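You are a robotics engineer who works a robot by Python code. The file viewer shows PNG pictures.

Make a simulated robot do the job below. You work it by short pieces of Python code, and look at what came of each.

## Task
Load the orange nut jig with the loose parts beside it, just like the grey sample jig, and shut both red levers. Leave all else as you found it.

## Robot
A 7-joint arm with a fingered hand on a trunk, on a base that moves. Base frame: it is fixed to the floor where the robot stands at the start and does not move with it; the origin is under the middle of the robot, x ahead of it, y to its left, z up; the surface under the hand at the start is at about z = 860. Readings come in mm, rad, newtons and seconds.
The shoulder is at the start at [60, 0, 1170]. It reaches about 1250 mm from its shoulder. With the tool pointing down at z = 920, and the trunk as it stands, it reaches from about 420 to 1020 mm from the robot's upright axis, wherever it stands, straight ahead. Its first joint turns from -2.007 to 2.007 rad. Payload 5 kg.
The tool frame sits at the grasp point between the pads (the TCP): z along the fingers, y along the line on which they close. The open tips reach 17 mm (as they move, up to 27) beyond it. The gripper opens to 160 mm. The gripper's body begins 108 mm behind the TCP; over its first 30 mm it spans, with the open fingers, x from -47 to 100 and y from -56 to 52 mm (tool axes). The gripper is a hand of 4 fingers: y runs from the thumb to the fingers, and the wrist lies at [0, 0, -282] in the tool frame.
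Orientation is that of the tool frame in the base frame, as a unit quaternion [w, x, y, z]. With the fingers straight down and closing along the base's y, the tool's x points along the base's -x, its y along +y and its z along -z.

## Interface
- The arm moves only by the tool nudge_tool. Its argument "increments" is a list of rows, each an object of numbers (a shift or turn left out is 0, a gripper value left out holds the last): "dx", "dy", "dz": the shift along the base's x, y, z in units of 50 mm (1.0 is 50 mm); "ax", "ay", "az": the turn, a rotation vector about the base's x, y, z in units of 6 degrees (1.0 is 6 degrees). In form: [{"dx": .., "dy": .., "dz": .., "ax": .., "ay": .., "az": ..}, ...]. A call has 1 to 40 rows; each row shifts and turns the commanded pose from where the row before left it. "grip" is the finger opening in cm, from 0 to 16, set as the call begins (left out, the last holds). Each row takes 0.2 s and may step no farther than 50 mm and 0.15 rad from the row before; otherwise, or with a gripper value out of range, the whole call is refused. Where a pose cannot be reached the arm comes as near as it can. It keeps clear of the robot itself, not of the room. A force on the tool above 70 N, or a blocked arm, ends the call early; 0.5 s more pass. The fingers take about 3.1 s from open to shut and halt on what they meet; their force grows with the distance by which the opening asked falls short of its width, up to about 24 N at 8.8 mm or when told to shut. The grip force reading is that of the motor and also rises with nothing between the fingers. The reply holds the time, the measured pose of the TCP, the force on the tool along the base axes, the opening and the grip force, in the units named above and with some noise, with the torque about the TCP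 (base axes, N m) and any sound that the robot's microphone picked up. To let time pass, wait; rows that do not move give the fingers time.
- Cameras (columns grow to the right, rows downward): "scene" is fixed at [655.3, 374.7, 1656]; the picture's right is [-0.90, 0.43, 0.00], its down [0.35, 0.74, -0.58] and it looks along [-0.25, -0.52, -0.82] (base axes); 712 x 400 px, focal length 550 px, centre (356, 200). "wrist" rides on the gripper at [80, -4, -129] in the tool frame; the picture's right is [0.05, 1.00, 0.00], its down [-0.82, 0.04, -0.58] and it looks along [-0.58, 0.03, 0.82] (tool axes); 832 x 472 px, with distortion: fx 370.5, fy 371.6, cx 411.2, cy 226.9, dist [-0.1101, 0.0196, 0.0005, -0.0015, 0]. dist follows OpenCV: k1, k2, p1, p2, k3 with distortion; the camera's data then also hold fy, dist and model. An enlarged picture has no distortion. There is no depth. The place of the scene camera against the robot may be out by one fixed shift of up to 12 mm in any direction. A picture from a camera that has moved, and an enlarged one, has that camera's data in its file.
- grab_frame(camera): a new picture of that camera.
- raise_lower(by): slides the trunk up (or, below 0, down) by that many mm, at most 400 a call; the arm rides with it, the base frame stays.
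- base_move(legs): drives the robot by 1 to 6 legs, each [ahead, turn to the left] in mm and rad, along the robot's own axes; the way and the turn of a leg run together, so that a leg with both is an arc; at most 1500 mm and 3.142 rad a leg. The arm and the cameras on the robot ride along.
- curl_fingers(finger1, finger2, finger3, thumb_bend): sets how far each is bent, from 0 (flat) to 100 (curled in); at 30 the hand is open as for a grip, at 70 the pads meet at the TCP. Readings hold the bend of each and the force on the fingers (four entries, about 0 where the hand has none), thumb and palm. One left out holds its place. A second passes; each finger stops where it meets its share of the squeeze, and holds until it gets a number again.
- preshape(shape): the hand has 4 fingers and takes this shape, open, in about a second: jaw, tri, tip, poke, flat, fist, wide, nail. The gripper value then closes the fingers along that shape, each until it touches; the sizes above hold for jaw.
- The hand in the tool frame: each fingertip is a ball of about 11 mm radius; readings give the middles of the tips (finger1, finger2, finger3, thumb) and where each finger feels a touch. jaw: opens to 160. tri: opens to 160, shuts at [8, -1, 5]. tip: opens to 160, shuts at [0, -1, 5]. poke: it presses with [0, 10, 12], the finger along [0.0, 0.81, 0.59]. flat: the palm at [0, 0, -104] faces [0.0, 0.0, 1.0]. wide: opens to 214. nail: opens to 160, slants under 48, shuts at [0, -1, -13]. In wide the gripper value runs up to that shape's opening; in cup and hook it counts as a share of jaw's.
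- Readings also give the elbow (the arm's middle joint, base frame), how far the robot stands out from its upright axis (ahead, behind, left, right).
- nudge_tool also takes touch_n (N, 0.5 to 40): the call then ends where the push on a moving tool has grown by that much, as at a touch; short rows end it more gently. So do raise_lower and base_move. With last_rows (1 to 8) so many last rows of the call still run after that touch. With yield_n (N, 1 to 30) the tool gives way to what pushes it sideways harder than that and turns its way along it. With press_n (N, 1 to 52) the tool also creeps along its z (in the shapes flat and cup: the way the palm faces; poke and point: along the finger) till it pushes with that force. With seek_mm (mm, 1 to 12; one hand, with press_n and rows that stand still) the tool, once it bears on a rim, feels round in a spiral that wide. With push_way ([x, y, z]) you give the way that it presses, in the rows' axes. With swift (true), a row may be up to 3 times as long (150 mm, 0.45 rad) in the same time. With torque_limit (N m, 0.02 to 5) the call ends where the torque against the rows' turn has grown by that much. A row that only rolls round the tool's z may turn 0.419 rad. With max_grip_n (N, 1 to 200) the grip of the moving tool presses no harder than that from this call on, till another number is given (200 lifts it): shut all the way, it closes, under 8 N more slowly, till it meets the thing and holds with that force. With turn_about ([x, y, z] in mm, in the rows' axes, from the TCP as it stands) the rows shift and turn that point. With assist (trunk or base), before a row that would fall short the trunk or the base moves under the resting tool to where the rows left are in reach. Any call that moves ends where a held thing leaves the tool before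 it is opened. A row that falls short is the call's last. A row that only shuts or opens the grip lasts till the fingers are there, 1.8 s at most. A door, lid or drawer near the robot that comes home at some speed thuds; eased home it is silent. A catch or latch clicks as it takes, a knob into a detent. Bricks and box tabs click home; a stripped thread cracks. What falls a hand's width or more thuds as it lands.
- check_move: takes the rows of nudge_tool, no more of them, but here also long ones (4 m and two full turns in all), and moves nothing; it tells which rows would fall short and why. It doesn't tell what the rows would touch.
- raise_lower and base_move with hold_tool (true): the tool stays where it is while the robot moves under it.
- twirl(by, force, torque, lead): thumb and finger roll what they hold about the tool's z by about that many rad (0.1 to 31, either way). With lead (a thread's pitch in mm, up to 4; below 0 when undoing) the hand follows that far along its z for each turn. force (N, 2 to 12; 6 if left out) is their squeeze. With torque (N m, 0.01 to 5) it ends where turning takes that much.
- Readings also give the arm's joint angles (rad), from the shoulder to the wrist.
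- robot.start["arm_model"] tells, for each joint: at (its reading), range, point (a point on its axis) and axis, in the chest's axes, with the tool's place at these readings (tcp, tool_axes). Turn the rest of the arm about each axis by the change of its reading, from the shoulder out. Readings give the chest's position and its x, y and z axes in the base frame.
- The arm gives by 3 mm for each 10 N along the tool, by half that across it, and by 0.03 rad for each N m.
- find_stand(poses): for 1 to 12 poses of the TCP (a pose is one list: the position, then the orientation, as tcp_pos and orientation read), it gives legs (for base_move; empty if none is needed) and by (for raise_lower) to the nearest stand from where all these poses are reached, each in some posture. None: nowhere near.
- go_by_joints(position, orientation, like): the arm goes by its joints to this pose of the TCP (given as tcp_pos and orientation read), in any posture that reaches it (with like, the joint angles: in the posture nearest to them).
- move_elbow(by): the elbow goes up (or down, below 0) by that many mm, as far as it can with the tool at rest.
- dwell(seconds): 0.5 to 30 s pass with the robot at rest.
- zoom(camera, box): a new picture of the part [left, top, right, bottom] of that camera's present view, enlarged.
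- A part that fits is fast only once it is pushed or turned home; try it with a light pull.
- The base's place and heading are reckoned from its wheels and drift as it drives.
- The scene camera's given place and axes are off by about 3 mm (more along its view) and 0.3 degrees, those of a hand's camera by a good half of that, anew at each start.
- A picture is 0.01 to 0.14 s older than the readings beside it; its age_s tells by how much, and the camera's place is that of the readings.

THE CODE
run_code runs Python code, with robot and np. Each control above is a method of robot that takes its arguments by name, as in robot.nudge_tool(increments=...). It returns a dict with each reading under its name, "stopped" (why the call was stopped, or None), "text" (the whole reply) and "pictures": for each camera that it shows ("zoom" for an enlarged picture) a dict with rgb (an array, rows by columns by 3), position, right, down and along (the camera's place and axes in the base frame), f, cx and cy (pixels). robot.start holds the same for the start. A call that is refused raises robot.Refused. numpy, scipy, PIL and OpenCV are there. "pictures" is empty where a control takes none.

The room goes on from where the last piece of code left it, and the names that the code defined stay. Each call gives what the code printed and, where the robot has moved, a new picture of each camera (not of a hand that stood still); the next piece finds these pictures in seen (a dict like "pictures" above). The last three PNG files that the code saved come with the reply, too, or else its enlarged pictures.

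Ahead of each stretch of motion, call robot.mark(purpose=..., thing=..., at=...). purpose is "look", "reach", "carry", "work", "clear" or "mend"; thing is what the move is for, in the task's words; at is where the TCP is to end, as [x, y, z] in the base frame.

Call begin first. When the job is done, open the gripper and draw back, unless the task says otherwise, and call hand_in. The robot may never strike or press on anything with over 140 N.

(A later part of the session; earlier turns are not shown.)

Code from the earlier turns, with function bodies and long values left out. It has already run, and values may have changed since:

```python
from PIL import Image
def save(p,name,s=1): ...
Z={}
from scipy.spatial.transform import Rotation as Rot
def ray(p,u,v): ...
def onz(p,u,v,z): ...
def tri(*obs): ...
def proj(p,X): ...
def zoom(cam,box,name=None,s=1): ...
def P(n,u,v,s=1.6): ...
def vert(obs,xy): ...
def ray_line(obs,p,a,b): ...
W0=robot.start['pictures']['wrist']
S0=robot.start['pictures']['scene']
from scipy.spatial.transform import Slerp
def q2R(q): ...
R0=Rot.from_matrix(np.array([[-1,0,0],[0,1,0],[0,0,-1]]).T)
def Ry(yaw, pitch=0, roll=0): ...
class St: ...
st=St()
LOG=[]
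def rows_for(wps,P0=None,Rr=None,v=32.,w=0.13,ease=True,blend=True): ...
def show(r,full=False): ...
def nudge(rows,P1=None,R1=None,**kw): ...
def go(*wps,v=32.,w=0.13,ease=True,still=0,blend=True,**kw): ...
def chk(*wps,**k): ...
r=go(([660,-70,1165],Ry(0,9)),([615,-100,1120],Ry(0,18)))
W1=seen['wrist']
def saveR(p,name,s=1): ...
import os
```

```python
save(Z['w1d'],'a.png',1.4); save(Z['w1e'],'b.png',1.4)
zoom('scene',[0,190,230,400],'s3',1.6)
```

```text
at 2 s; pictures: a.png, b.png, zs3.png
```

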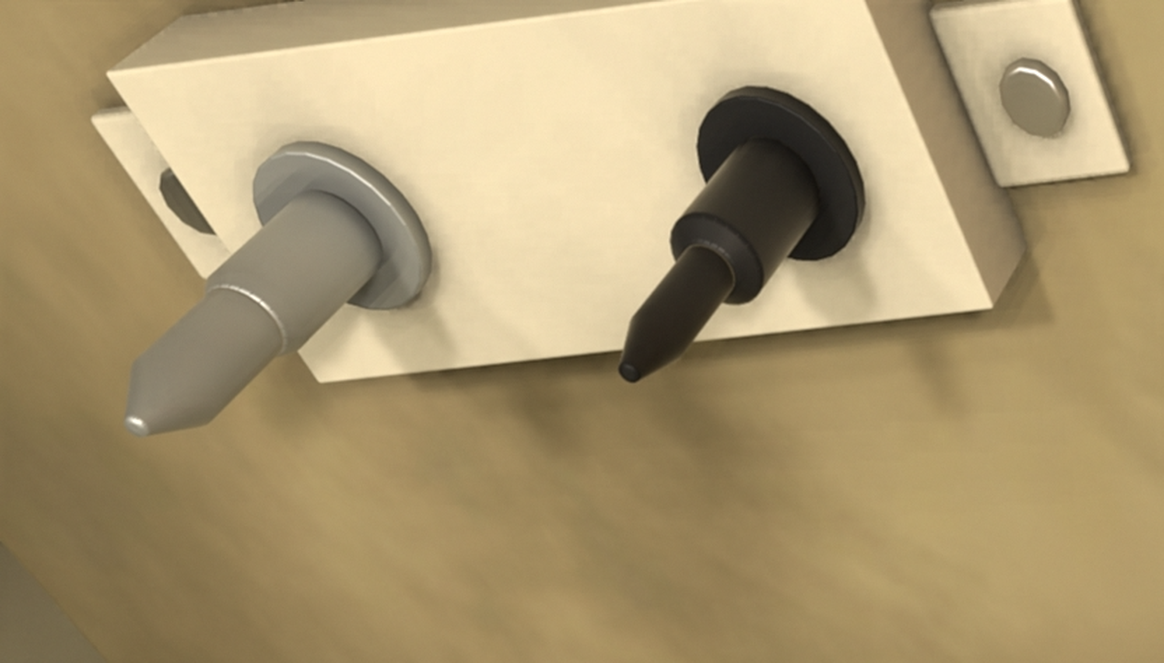

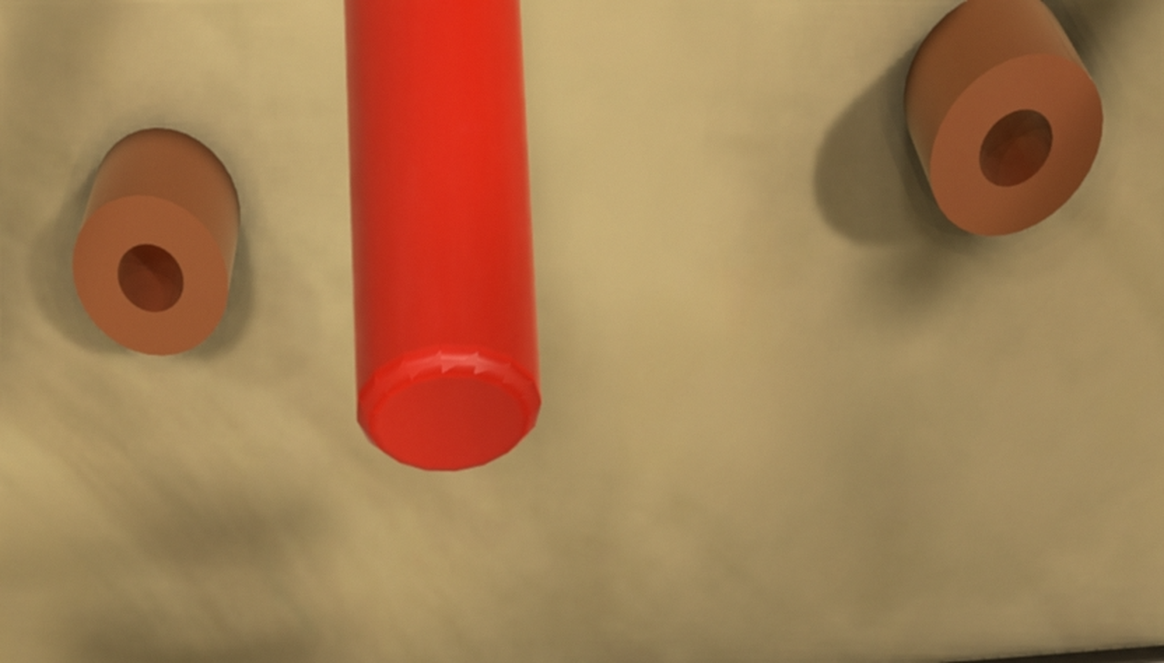

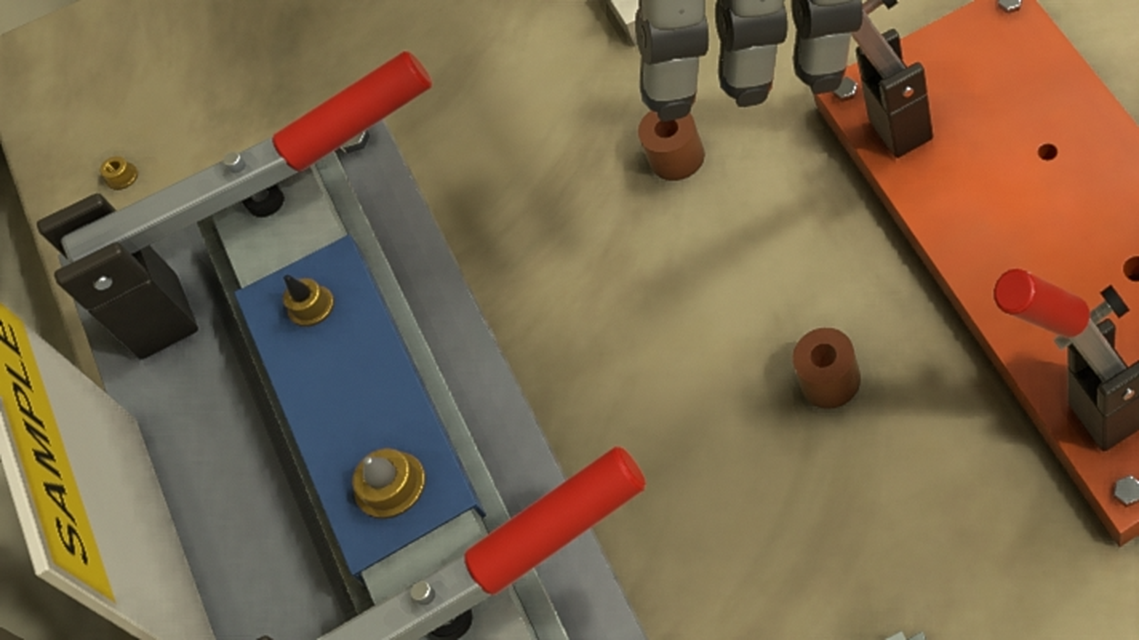

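```python
def Q(n,u,v): return P(n,u,v,1.4)
FE={
'btip':[P('pins',521,249),Q('w1d',629,372)],
'stip':[P('pins',390,49),Q('w1d',136,426)],
'hold1':[P('pins',537,531),Q('w1d',992,307)],
'hold2':[P('pins',333,210),Q('w1d',319,382)],
'hold3':[P('pins',501,134),Q('w1d',108,72)],
'sp1':[P('sp',367,95),Q('w1e',150,277)],
'sp2':[P('sp',654,510),Q('w1e',1016,147)],
'lev1':[P('cl1',283,115),Q('w1e',448,421)],
'sbtip':[P('s2',604,389),(Z['d'],304,293),Q('w1a',605,543)],
'sstip':[P('s1',447,263),(Z['d'],524,272)],
'nut':[P('s2',235,158),(Z['e'],248,349),Q('w1b',233,566)],
'bl1':[(Z['e'],381,140),Q('w1b',517,247)],
'bl2':[(Z['e'],463,300),Q('w1b',682,501)],
'hat1':[(Z['f'],331,27),Q('w1c',786,202)],
'hat2':[(Z['f'],491,26),Q('w1c',1029,202)],
'sblue1':[P('s2',494,422),(Z['d'],251,312),Q('w1a',434,457)],
'sblue2':[P('s3',347,237),(Z['d'],242,217),Q('w1a',442,328)],
}
for k,o in FE.items(): print(k,*tri(*o))
```

```text
btip [ 634.94 -262.67  944.21] [1.24, 1.24]
stip [ 645.59 -332.62  944.29] [1.09, 1.09]
hold1 [ 653.09 -237.16  881.2 ] [1.27, 1.27]
hold2 [ 670.87 -351.06  880.59] [1.07, 1.07]
hold3 [ 627.48 -358.08  879.74] [1.08, 1.08]
sp1 [ 653.31 -154.48  888.69] [1.68, 1.68]
sp2 [621.69   6.22 889.17] [2.06, 2.06]
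lev1 [ 582.79  -99.18 1064.22] [1.14, 1.14]
sbtip [ 799.46   -8.67 1094.79] [2.37, 0.93, 1.82]
sstip [ 786.95   74.34 1094.52] [1.79, 1.79]
nut [ 931.98 -270.17  870.81] [2.91, 1.58, 1.54]
bl1 [ 816.87 -185.15  872.99] [0.6, 0.6]
bl2 [ 894.68 -154.59  874.13] [0.83, 0.83]
hat1 [648.34 221.52 877.88] [0.47, 0.47]
hat2 [643.61 305.74 877.86] [0.45, 0.45]
sblue1 [ 825.16  -27.64 1069.69] [2.59, 1.46, 1.57]
sblue2 [ 781.43  -34.42 1068.41] [2.92, 1.72, 1.4]
at 2 s; pictures: none, as the robot has not moved
```

```python
robot.mark(purpose='reach',thing='black pin',at=[635,-263,898])
r=robot.preshape(shape='tip'); print(r['text'])
YAW=-81.5
chk(([622,-190,1115],Ry(-15,12)),([632,-250,1070],Ry(-55,4)),([635,-263,1000],Ry(YAW)))
```

```text
t: 3.0
tcp_pos: [615.1, -99.3, 1119.2]
orientation: [0.157, 0.0, 0.988, 0.001]
ft_force: [-0.9, 0.3, -1.0]
wrist_torque: [-0.02, 0.03, 0.0]
width: 160.0
grasp_force: 0.1
shape: tip
bend: [3.0, 30.0, 3.0, 25.0]
finger forces: [0.0, 0.1, 0.0, 0.0, 0.1, 0.0]
fingertips: [[29.7, 122.9, -11.9], [0.0, 90.0, 5.6], [-30.1, 121.5, -12.2], [-0.4, -92.8, 3.6]]
joint angles: [0.401, 0.124, 0.208, 2.171, 0.068, 0.541, -1.824]
elbow: [159.9, -32.0, 1661.6]
trunk travel left (down, up): [-525.0, 465.0]
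robot x, y, heading: [-2.0, 0.2, 0.006]
stands out: [654.0, 310.0, 350.0, 350.0]
chest position: [0.3, 0.9, 1170.3]
chest axes: [[1.0, 0.0, -0.0001], [0.0, 1.0, 0.0], [0.0001, 0.0, 1.0]]
14 every row is in reach
fingertips at the last pose, as now bent (base frame): [[752.0, -214.0, 1011.0], [724.0, -249.0, 993.0], [760.0, -274.0, 1011.0], [543.0, -276.0, 995.0]]
at 3 s; pictures: scene, wrist
```

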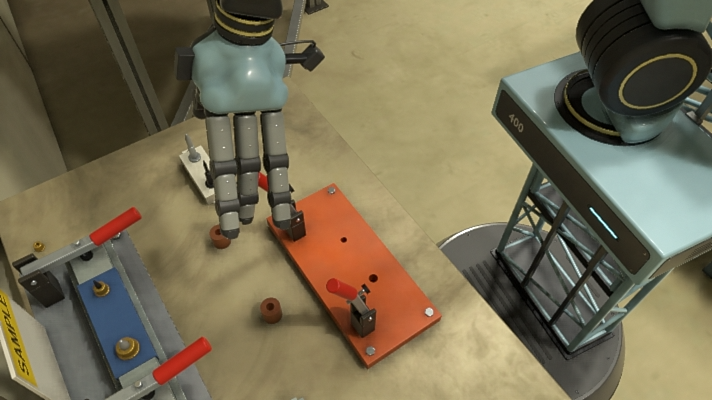

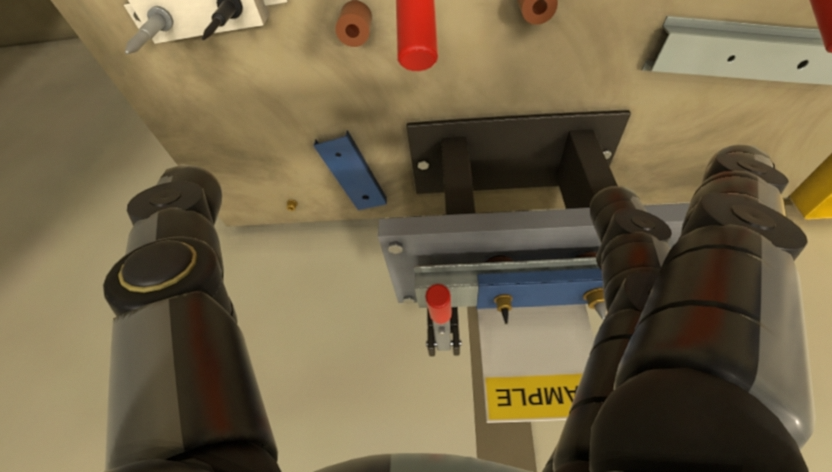

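```python
zoom('wrist',[470,230,630,330],'w2a',1.4)
go(([622,-190,1115],Ry(-15,12)),([632,-250,1070],Ry(-55,4)),([635,-263,985],Ry(YAW)),grip=3.6)
print(st.last['text'])
```

```text
t 6.3 stop None tcp [634.1, -262.3, 983.6] cmd [ 635. -263.  985.] rerr [ 0.09 -0.07 -0.06] F [0.3, 0.7, 0.3] T [0.01, -0.04, 0.0] w 36.5 gf 0.1 ff [0.0, 0.1, 0.0, 0.1, 0.0, 0.0]
t: 6.3
tcp_pos: [634.1, -262.3, 983.6]
orientation: [0.0, 0.653, 0.757, 0.001]
ft_force: [0.3, 0.7, 0.3]
wrist_torque: [0.01, -0.04, 0.0]
width: 36.5
grasp_force: 0.1
shape: tip
bend: [3.0, 61.0, 1.0, 61.0]
finger forces: [0.0, 0.1, 0.0, 0.1, 0.0, 0.0]
fingertips: [[29.7, 122.9, -11.9], [-0.6, 28.6, 5.8], [-29.8, 125.4, -15.0], [-0.4, -30.5, 3.8]]
joint angles: [0.321, 0.536, -0.138, 1.873, 0.105, 0.74, -0.663]
elbow: [337.2, -99.0, 1577.7]
joints allow a turn about the tool's z of: [4.538, -3.316]
trunk travel left (down, up): [-525.0, 465.0]
robot x, y, heading: [-2.0, 0.2, 0.006]
stands out: [779.0, 310.0, 350.0, 350.0]
chest position: [0.1, 0.9, 1170.4]
chest axes: [[1.0, 0.0, 0.0001], [0.0, 1.0, -0.0001], [-0.0001, 0.0001, 1.0]]
at 6 s; pictures: scene, wrist, zw2a.png
```

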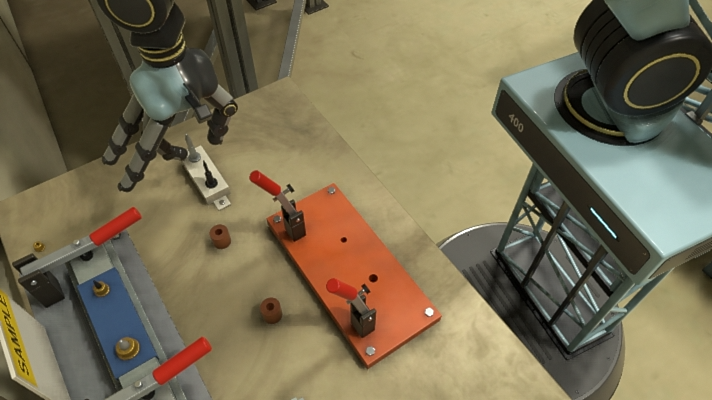

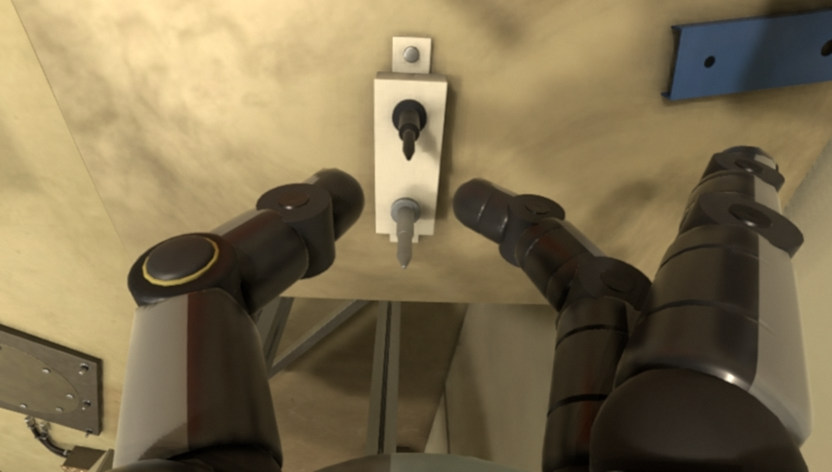

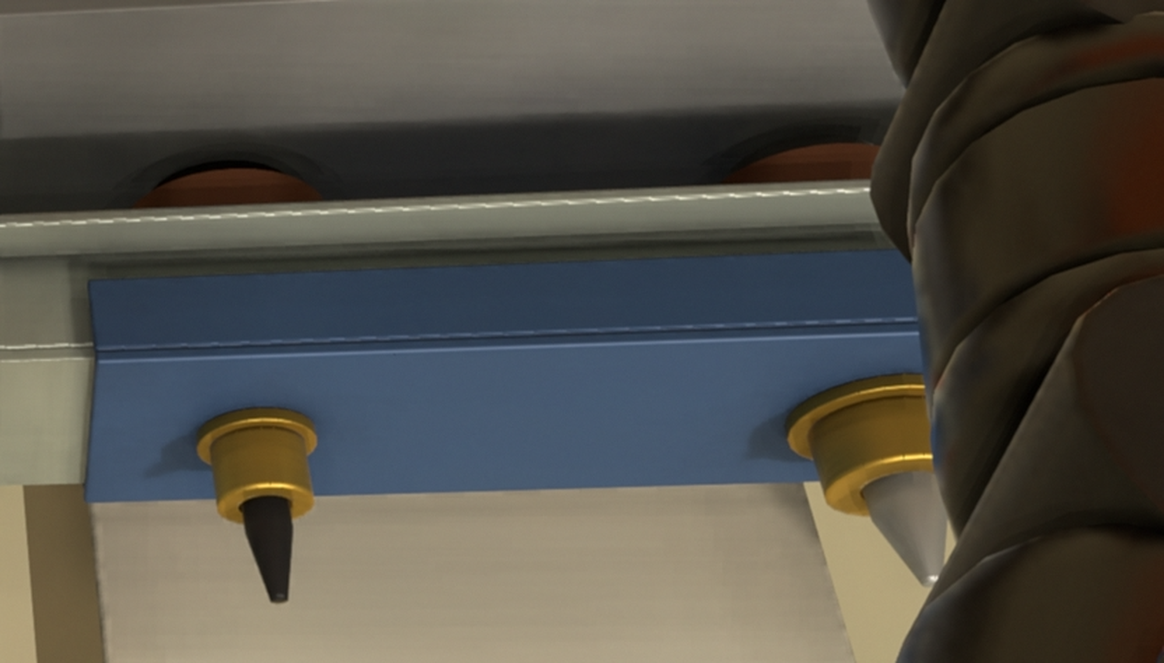

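```python
W2=seen['wrist']; print(W2['position'], st.last['tcp_pos'])
zoom('wrist',[340,30,480,170],'w3a',1.4)
zoom('wrist',[340,160,520,290],'w3b',1.4)
zoom('wrist',[650,0,832,110],'w3c',1.4)
```

```text
[ 619.1 -183.4 1113. ] [634.1, -262.3, 983.6]
at 6 s; pictures: zw3a.png, zw3b.png, zw3c.png
```

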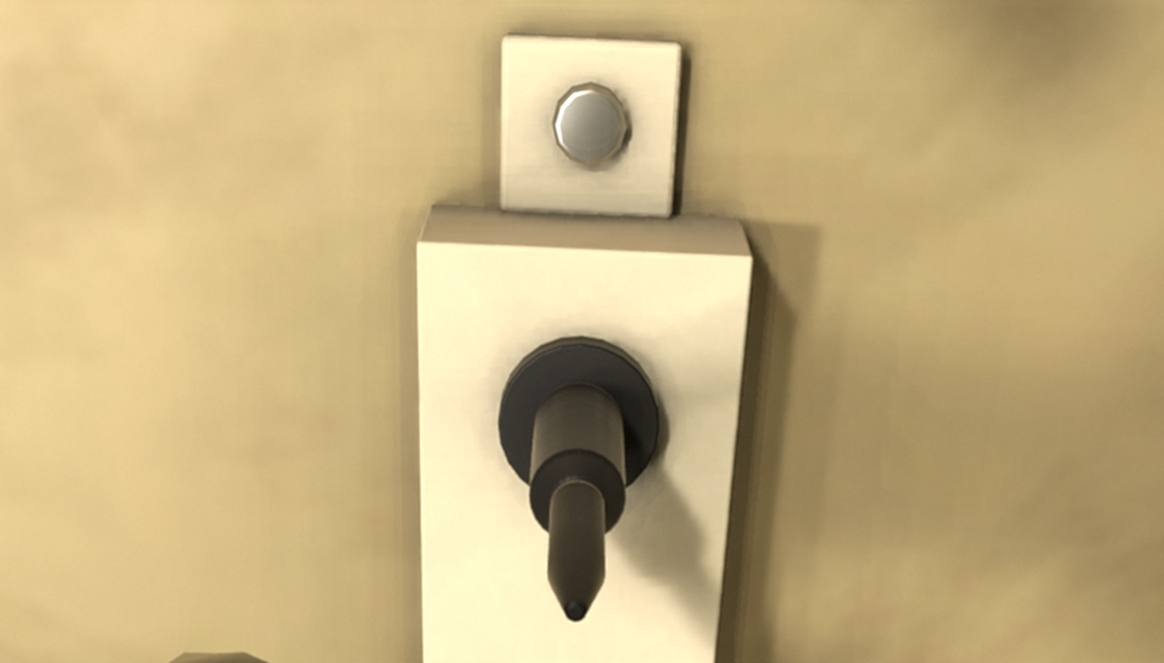

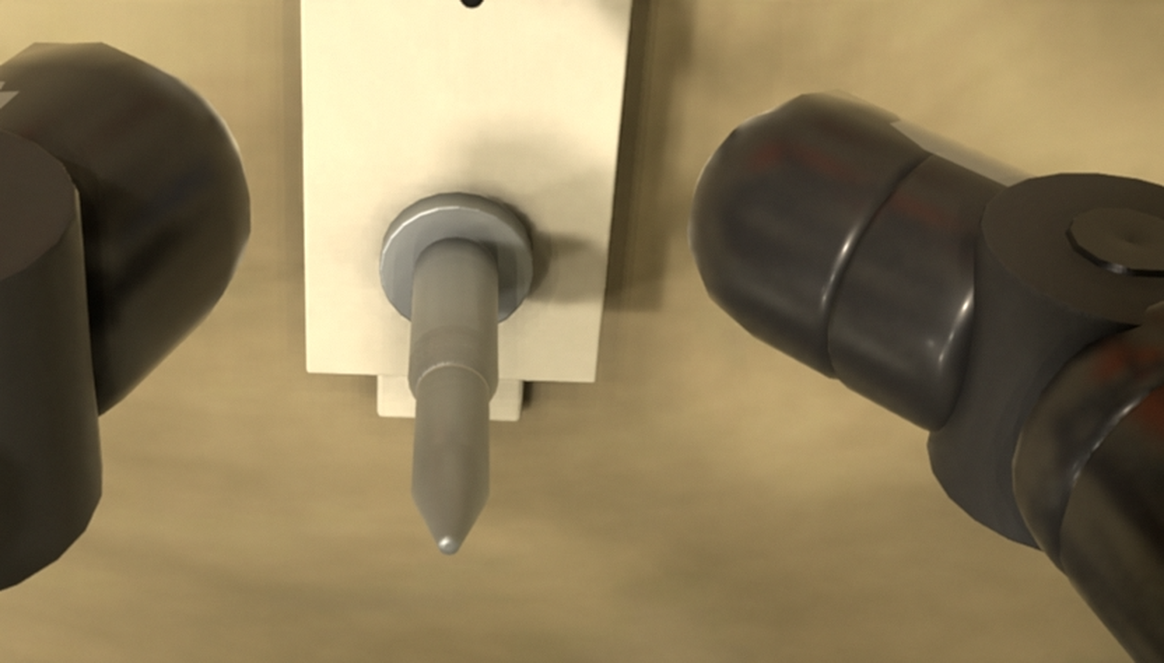

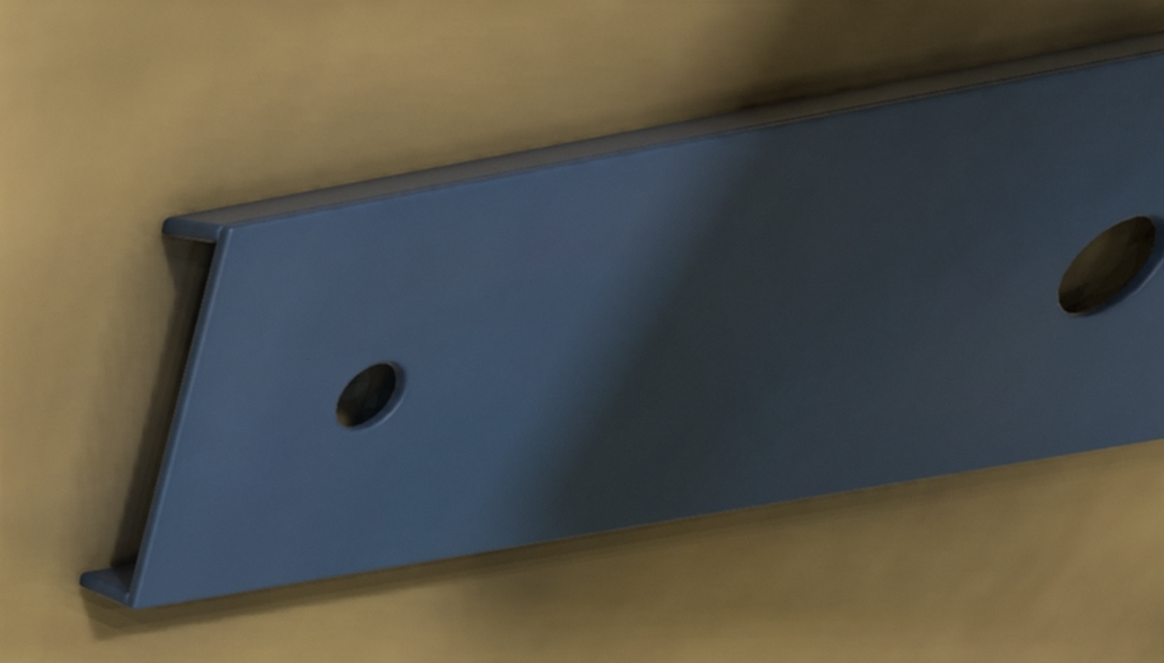

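```python
from scipy.optimize import least_squares
FE['btip'].append(Q('w3a',575,611)); FE['stip'].append(Q('w3b',448,546))
FE['hold1'].append(Q('w3a',752,256)); FE['hold2'].append(Q('w3b',595,381)); FE['hold3'].append(Q('w3b',307,372))
FE['hold4']=[P('pins',711,446),Q('w3a',417,241)]
FE['tab1']=[P('pins',636,625),Q('w3a',682,43),Q('w1d',1130,169)]
FE['tabb']=[P('pins',660,564),Q('w3a',591,126),Q('w1d',1034,101)]
FE['hold1b']=[P('pins',557,584),Q('w3a',741,221),Q('w1d',1027,247)]
FE['bl1'].append(Q('w3c',371,396))
FE['blc1']=[Q('w3c',133,607),Q('w1b',368,192),(Z['e'],312,107)]
FE['blc2']=[Q('w3c',224,229),Q('w1b',567,137)]
FE['blc3']=[Q('w1b',637,576),(Z['e'],444,351)]
CAL=dict(w=np.zeros(6),s=np.zeros(6))
def is_scene(p): return abs(p['position'][2]-1656)<1
def fix(p,cal=None,extra=None):
    if p.get('fixed'): return p
    cal=cal or CAL
    c=cal['s'] if is_scene(p) else cal['w']
    if extra is not None: c=c+extra
    M=np.array([p['right'],p['down'],p['along']],float).T
    U,_,Vt=np.linalg.svd(M); M=U@Vt
    q=dict(p); q['position']=np.array(p['position'])+M@c[:3]
    M2=M@Rot.from_rotvec(np.radians(c[3:])).as_matrix()
    q['right'],q['down'],q['along']=M2.T; q['fixed']=True
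    return q
def key(p): return tuple(np.round(p['position'],1))
def bundle(verbose=True):
    names=list(FE); X0=np.array([tri(*FE[k])[0] for k in names])
    views=sorted({key(o[0]) for k in names for o in FE[k] if not is_scene(o[0])}); vi={v:i for i,v in enumerate(views)}
    nv=len(views)
    def res(x,ret=False):
        cal=dict(w=x[:6],s=x[6:12]); E=x[12:12+6*nv].reshape(-1,6); X=x[12+6*nv:].reshape(-1,3)
        out=[x[:3]/1.8,x[3:6]/0.2,x[6:9]/6,x[9:12]/0.3,(E[:,:3]/0.25).ravel(),(E[:,3:]/0.04).ravel()]
        cache={};det={}
        for k,Xk in zip(names,X):
            for p,u,v in FE[k]:
                if id(p) not in cache: cache[id(p)]=fix(p,cal,None if is_scene(p) else E[vi[key(p)]])
                e=proj(cache[id(p)],Xk)-(u,v); out.append(e/1.3); det.setdefault(k,[]).append(round(float(np.linalg.norm(e)),1))
        return det if ret else np.concatenate(out)
    s=least_squares(res,np.r_[CAL['w'],CAL['s'],np.zeros(6*nv),X0.ravel()],loss='soft_l1',f_scale=2)
    CAL['w']=s.x[:6];CAL['s']=s.x[6:12]
    C=np.linalg.inv(s.jac.T@s.jac); sd=np.sqrt(np.diag(C))
    print('wrist',CAL['w'],sd[:6],'scene',CAL['s'],sd[6:12])
    det=res(s.x,True); X=s.x[12+6*nv:].reshape(-1,3); SD=sd[12+6*nv:].reshape(-1,3)
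    for k,x,d in zip(names,X,SD):
        PT[k]=x
        if verbose is True or (verbose and k in verbose): print(k,x,d,det[k])
PT={}
bundle()
def F(o): return (fix(o[0]),o[1],o[2])
```

```text
wrist [ 0.75  0.25  1.4  -0.06 -0.12  0.1 ] [0.72 1.19 1.13 0.09 0.13 0.11] scene [-0.01  1.92  3.8   0.13  0.08 -0.21] [2.15 2.04 2.74 0.12 0.13 0.14]
btip [ 633.8  -259.53  946.75] [0.68 0.75 1.6 ] [0.7, 0.3, 0.5]
stip [ 644.36 -328.59  946.95] [0.79 1.1  1.66] [0.4, 0.3, 0.2]
hold1 [ 652.03 -234.58  883.84] [0.67 0.67 1.65] [0.5, 0.7, 0.4]
hold2 [ 669.48 -347.16  883.54] [0.91 1.27 1.89] [0.2, 0.6, 0.6]
hold3 [ 626.35 -353.67  883.43] [0.79 1.24 1.85] [0.3, 0.6, 0.8]
sp1 [ 652.38 -152.88  890.62] [0.72 0.64 1.75] [0.2, 0.1]
sp2 [621.19   6.64 890.54] [0.65 0.65 1.61] [0.4, 0.2]
lev1 [ 582.71  -98.13 1064.68] [0.55 0.56 1.53] [0.6, 0.3]
sbtip [ 798.67   -8.23 1094.63] [0.86 0.9  1.45] [0.5, 1.3, 0.9]
sstip [ 786.1    74.97 1093.81] [0.92 0.96 1.59] [0.3, 0.4]
nut [ 930.03 -268.51  872.14] [1.5  1.34 1.78] [0.2, 0.7, 0.3]
bl1 [ 816.8  -184.34  874.61] [1.16 0.83 1.64] [0.8, 0.9, 0.4]
bl2 [ 894.98 -154.41  874.95] [1.72 1.08 2.06] [0.8, 0.5]
hat1 [650.49 221.16 878.36] [1.09 1.77 2.34] [0.3, 0.2]
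hat2 [645.99 305.02 878.44] [1.24 2.25 2.39] [0.3, 0.3]
sblue1 [ 824.33  -27.15 1069.75] [0.91 0.92 1.45] [0.3, 0.7, 0.2]
sblue2 [ 780.76  -33.95 1068.34] [0.88 0.83 1.44] [1.1, 1.4, 0.4]
hold4 [ 608.96 -241.26  883.36] [0.59 0.75 1.91] [0.3, 0.1]
tab1 [ 638.92 -214.49  864.67] [0.61 0.6  1.64] [0.2, 0.4, 0.6]
tabb [ 629.02 -226.05  867.82] [0.6  0.62 1.65] [0.2, 0.2, 0.3]
hold1b [ 652.27 -234.92  862.35] [0.67 0.68 1.69] [1.0, 0.6, 0.3]
blc1 [ 804.1  -213.52  873.68] [1.17 0.85 1.66] [0.1, 0.1, 0.1]
blc2 [ 787.75 -171.54  873.09] [1.49 0.76 2.2 ] [0.4, 0.7]
blc3 [ 924.68 -167.12  874.46] [1.9  1.16 2.12] [0.2, 0.2]
at 6 s; pictures: none, as the robot has not moved
```

```python
from PIL import ImageDraw
M0=np.array([W0['right'],W0['down'],W0['along']]).T
def camM(p):
    M=np.array([p['right'],p['down'],p['along']],float).T; U,_,Vt=np.linalg.svd(M); return U@Vt
for p,r in ((W0,robot.start),(W1,LOG[0]),(W2,LOG[1])):
    R=q2R(r['orientation']); print(R.inv().apply(p['position']-np.array(r['tcp_pos'])), (R.inv().as_matrix()@camM(p)).T.ravel()*100)
RC=np.mean([q2R(r['orientation']).inv().as_matrix()@camM(p) for p,r in ((W0,robot.start),(W1,LOG[0]),(W2,LOG[1]))],0)
U,_,Vt=np.linalg.svd(RC); RC=U@Vt; PC=np.array([80,-3.7,-129.2])
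def toolpose(p):
    R=camM(p)@RC.T; return np.array(p['position'])-R@PC, Rot.from_matrix(R)
print(toolpose(W2)[0],np.degrees((toolpose(W2)[1]*st.R.inv()).as_rotvec()))
def circ(c,r,n=(0,0,1),k=48):
    n=np.array(n,float);n/=np.linalg.norm(n);a=np.cross(n,[1,0.01,0.02]);a/=np.linalg.norm(a);b=np.cross(n,a)
    t=np.linspace(0,2*np.pi,k+1)[:,None];return np.array(c)+r*(np.cos(t)*a+np.sin(t)*b)
def overlay(p,curves,name,s=1.4,rot=False):
    im=Image.fromarray(p['rgb']).resize((int(p['rgb'].shape[1]*s),int(p['rgb'].shape[0]*s)),Image.LANCZOS);d=ImageDraw.Draw(im);q=fix(p)
    for c in curves:
        uv=(np.atleast_2d(proj(q,c))+0.5)*s-0.5
        if len(uv)==1: u,v=uv[0]; d.line([u-5,v,u+5,v],fill=(0,255,0)); d.line([u,v-5,u,v+5],fill=(0,255,0))
        else: d.line([tuple(x) for x in uv],fill=(0,255,0),width=1)
    im.save(name)
def ball(p,c,r=11):
    o=fix(p)['position'];n=c-o;D=np.linalg.norm(n);return circ(c-n/D*r*r/D,r*np.sqrt(1-(r/D)**2),n)
T,R=toolpose(W2); tips=[T+R.apply(t) for t in st.last['fingertips']]
sx=PT['stip']; bx=PT['btip']
overlay(Z['w3b'],[ball(W2,tips[1]),ball(W2,tips[3]),circ([sx[0],sx[1],887],11),circ([sx[0],sx[1],913],6),circ([sx[0],sx[1],935],5)],'a.png')
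overlay(Z['w3a'],[circ([bx[0],bx[1],887],11),circ([bx[0],bx[1],913],6),circ([bx[0],bx[1],937],3.3)],'b.png')
```

```text
[  78.7    -3.96 -128.89] [  5.08  99.87  -0.12 -81.52   4.08 -57.78 -57.7    3.03  81.62]
[  80.6    -3.7  -129.92] [  5.08  99.87  -0.06 -81.62   4.12 -57.63 -57.55   2.98  81.72]
[  80.42   -3.07 -129.3 ] [  5.07  99.87   0.01 -81.47   4.14 -57.84 -57.77   2.93  81.57]
[ 634.61 -261.96  983.79] [ 0.02 -0.05 -0.07]
at 6 s; pictures: a.png, b.png
```

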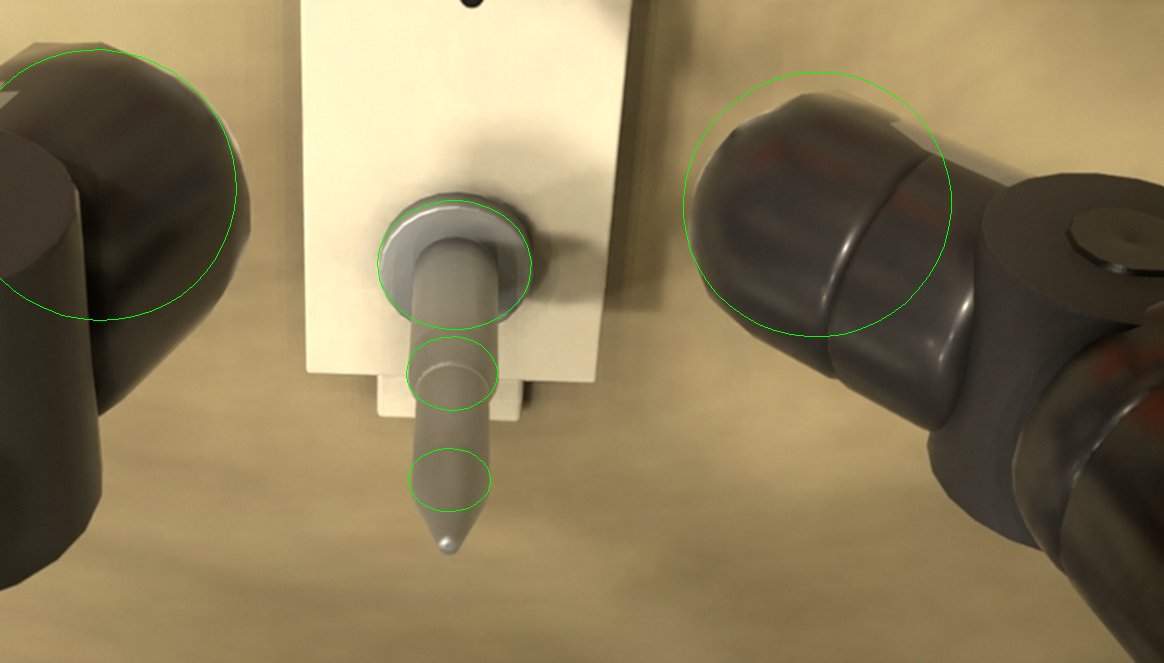

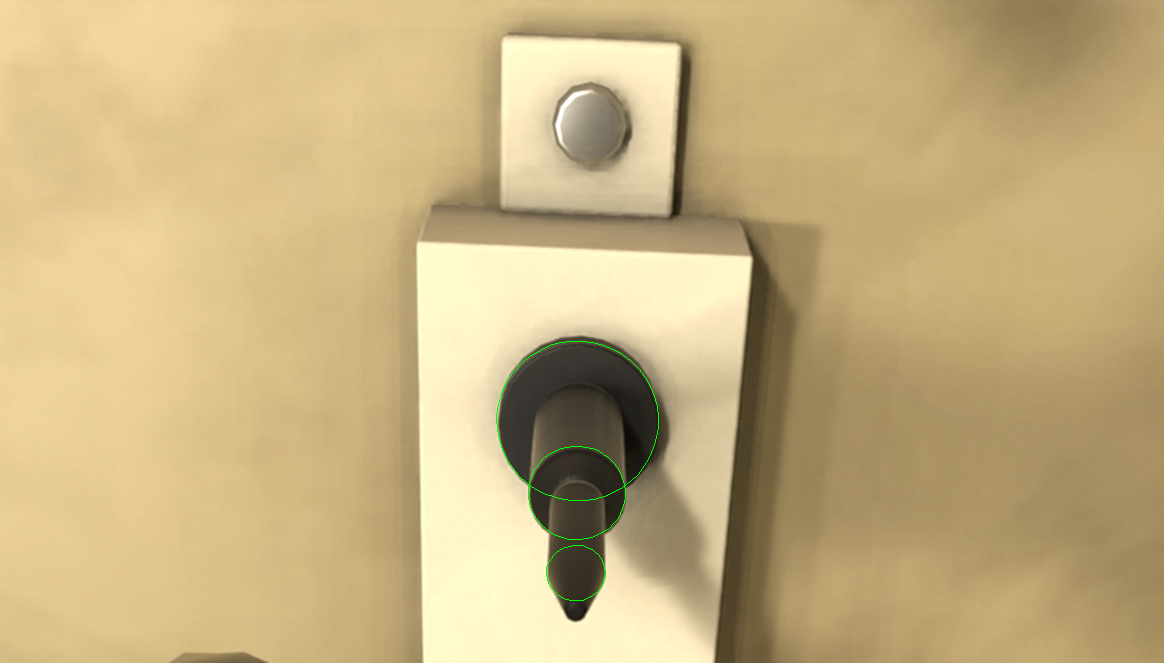

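```python
def wpic():
    return robot.grab_frame(camera='wrist')['pictures']['wrist']
def now():
    p=wpic(); T,R=toolpose(p); st.T=T; st.RT=R; st.err=T-st.P; return T,R
def aim(X): return np.array(X,float)-st.err
now(); print(st.err)
go((aim([633.7,-259.3,950]),None),(aim([633.7,-259.2,911]),None),v=22)
print(now()[0],st.err)
p=zoom('wrist',[320,140,500,320],'g1')
T,R=st.T,st.RT; tips=[T+R.apply(t) for t in st.last['fingertips']]
overlay(p,[ball(p,tips[1]),ball(p,tips[3]),circ([bx[0],bx[1],887],11),circ([bx[0],bx[1],913],5.8),bx],'zg1.png')
```

```text
[-0.39  1.04 -1.21]
t 8.0 stop None tcp [634.9, -260.2, 912.0] cmd [ 634.09 -260.24  912.21] rerr [0.  0.  0.1] F [0.0, 0.0, 0.5] T [0.0, -0.05, 0.01] w 36.5 gf 0.1 ff [0.1, 0.0, 0.0, 0.0, 0.0, 0.0]
[ 634.   -259.62  909.71] [-0.1   0.62 -2.5 ]
at 8 s; pictures: scene, wrist, zg1.png
```

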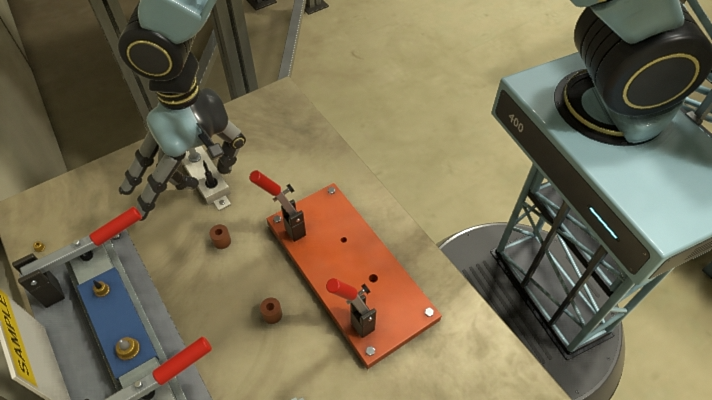

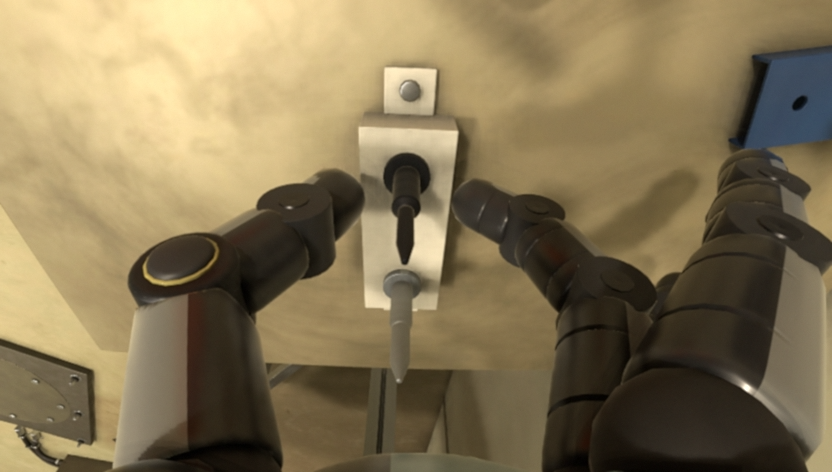

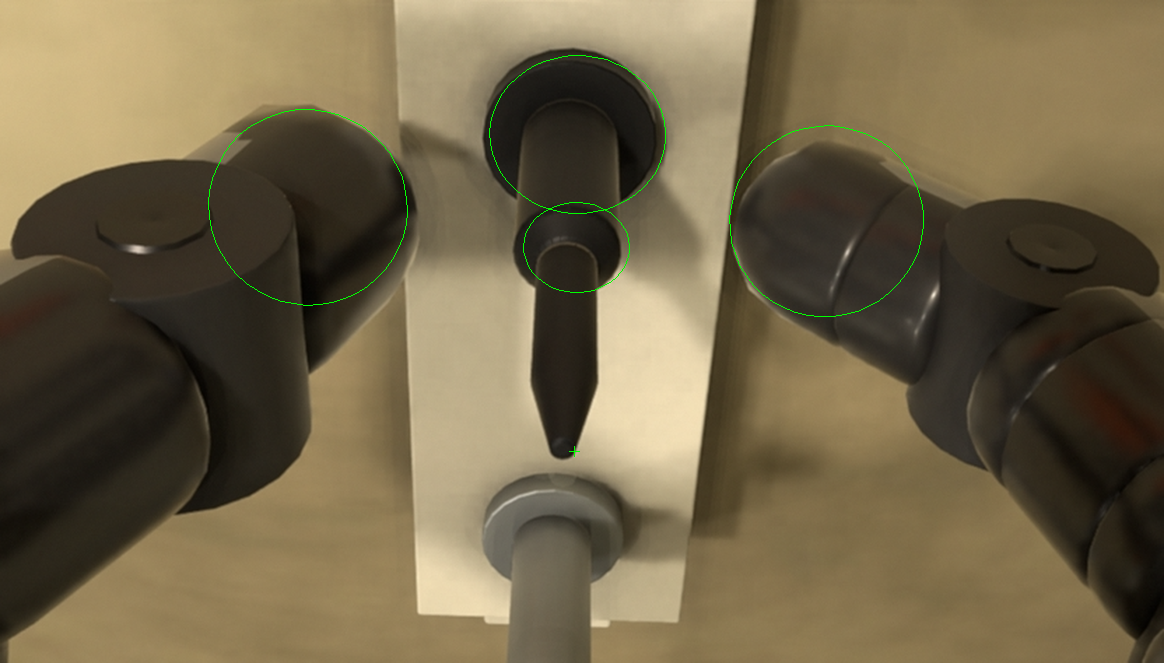

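```python
def hold(n=1,**kw): return nudge([dict(dx=0.)]*n,st.P,st.R,**kw)
r=hold(1,grip=0,max_grip_n=14); print(r['text'])
print(now()[0],st.err)
p=zoom('wrist',[320,140,500,320],'g2',1.4)
```

```text
t 10.1 stop None tcp [635.1, -260.2, 911.8] cmd [ 634.09 -260.24  912.21] rerr [0.  0.  0.1] F [-0.1, -0.2, 0.2] T [0.01, 0.03, 0.02] w 9.1 gf 14.0 ff [0.0, 11.3, 0.0, 0.1, 11.3, 0.1]
t: 10.1
tcp_pos: [635.1, -260.2, 911.8]
orientation: [0.0, 0.652, 0.758, 0.0]
ft_force: [-0.1, -0.2, 0.2]
mean force: [-0.19, -0.02, -0.03]
wrist_torque: [0.01, 0.03, 0.02]
width: 9.1
grasp_force: 14.0
shape: tip
bend: [12.0, 68.0, 12.0, 68.0]
finger forces: [0.0, 11.3, 0.0, 0.1, 11.3, 0.1]
fingertips: [[30.2, 112.9, -4.5], [-0.3, 13.6, 6.7], [-30.3, 109.7, -3.3], [0.2, -15.3, 3.6]]
touch: [-, [1.4, 7.1, 3.8], -, [0.5, -4.4, 3.7]]
joint angles: [0.333, 0.639, -0.115, 1.897, 0.12, 0.613, -0.674]
elbow: [371.4, -113.7, 1544.7]
joints allow a turn about the tool's z of: [4.538, -3.316]
trunk travel left (down, up): [-525.0, 465.0]
robot x, y, heading: [-2.0, 0.2, 0.006]
stands out: [765.0, 310.0, 350.0, 350.0]
chest position: [0.4, 0.8, 1170.3]
chest axes: [[1.0, 0.0, -0.0001], [0.0, 1.0, 0.0001], [0.0001, -0.0001, 1.0]]
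[ 634.24 -259.72  909.51] [ 0.15  0.52 -2.69]
at 10 s; pictures: scene, wrist, zg2.png
```

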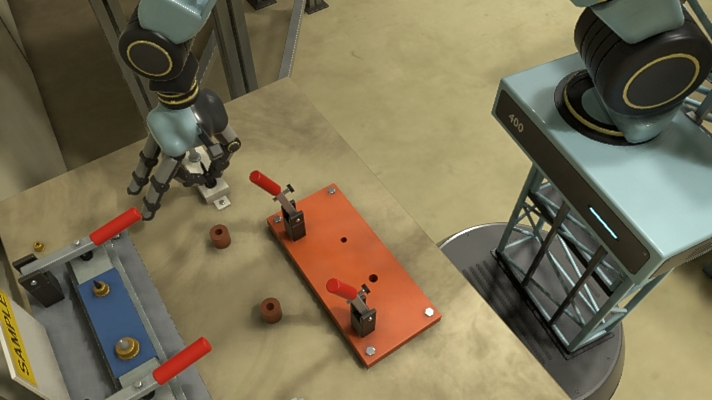

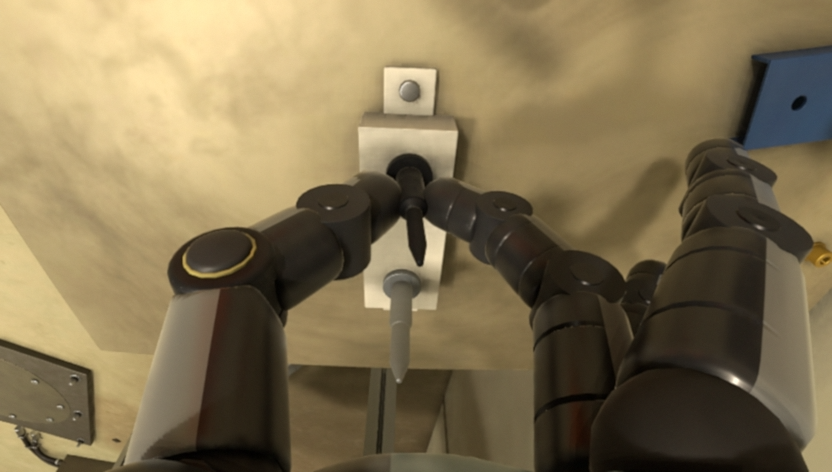

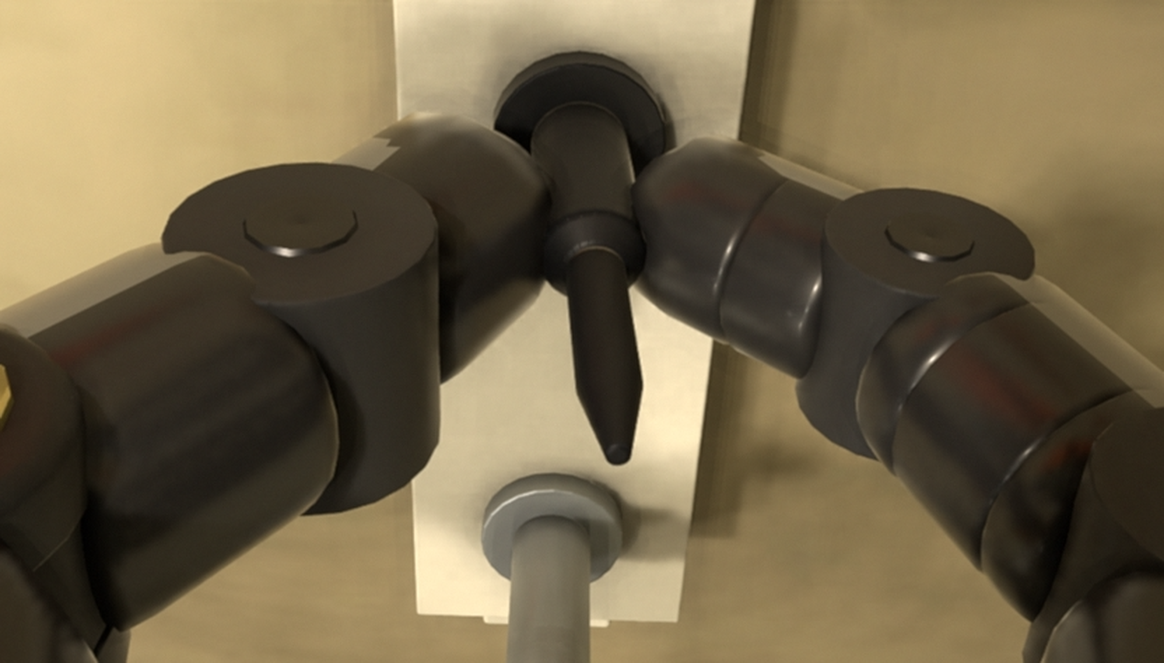

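```python
robot.mark(purpose='carry',thing='black pin',at=[471,-60,910])
r=go((st.P+[0.3,0,48],None),v=12); print(r['fingertips'],r['touch'] if 'touch' in r else None)
print(now()[0],st.err)
p=zoom('wrist',[350,130,490,290],'g3',1.4)
p=zoom('scene',[150,110,270,200],'g3s',1.6)
```

```text
t 11.8 stop None tcp [635.5, -259.2, 958.6] cmd [ 634.39 -260.24  960.21] rerr [ 0.09 -0.07  0.1 ] F [-0.4, 0.4, -0.6] T [-0.01, -0.02, -0.01] w 9.1 gf 13.7 ff [0.1, 11.2, 0.0, 0.1, 11.2, 0.0]
[[30.3, 96.6, 3.4], [-0.3, 13.6, 6.7], [-30.2, 108.5, -1.2], [0.2, -15.3, 3.6]] [None, [1.0, 7.4, 5.1], None, [0.6, -5.2, 5.1]]
[ 634.62 -259.14  956.82] [ 0.22  1.1  -3.39]
at 12 s; pictures: scene, wrist, zg3.png, zg3s.png
```

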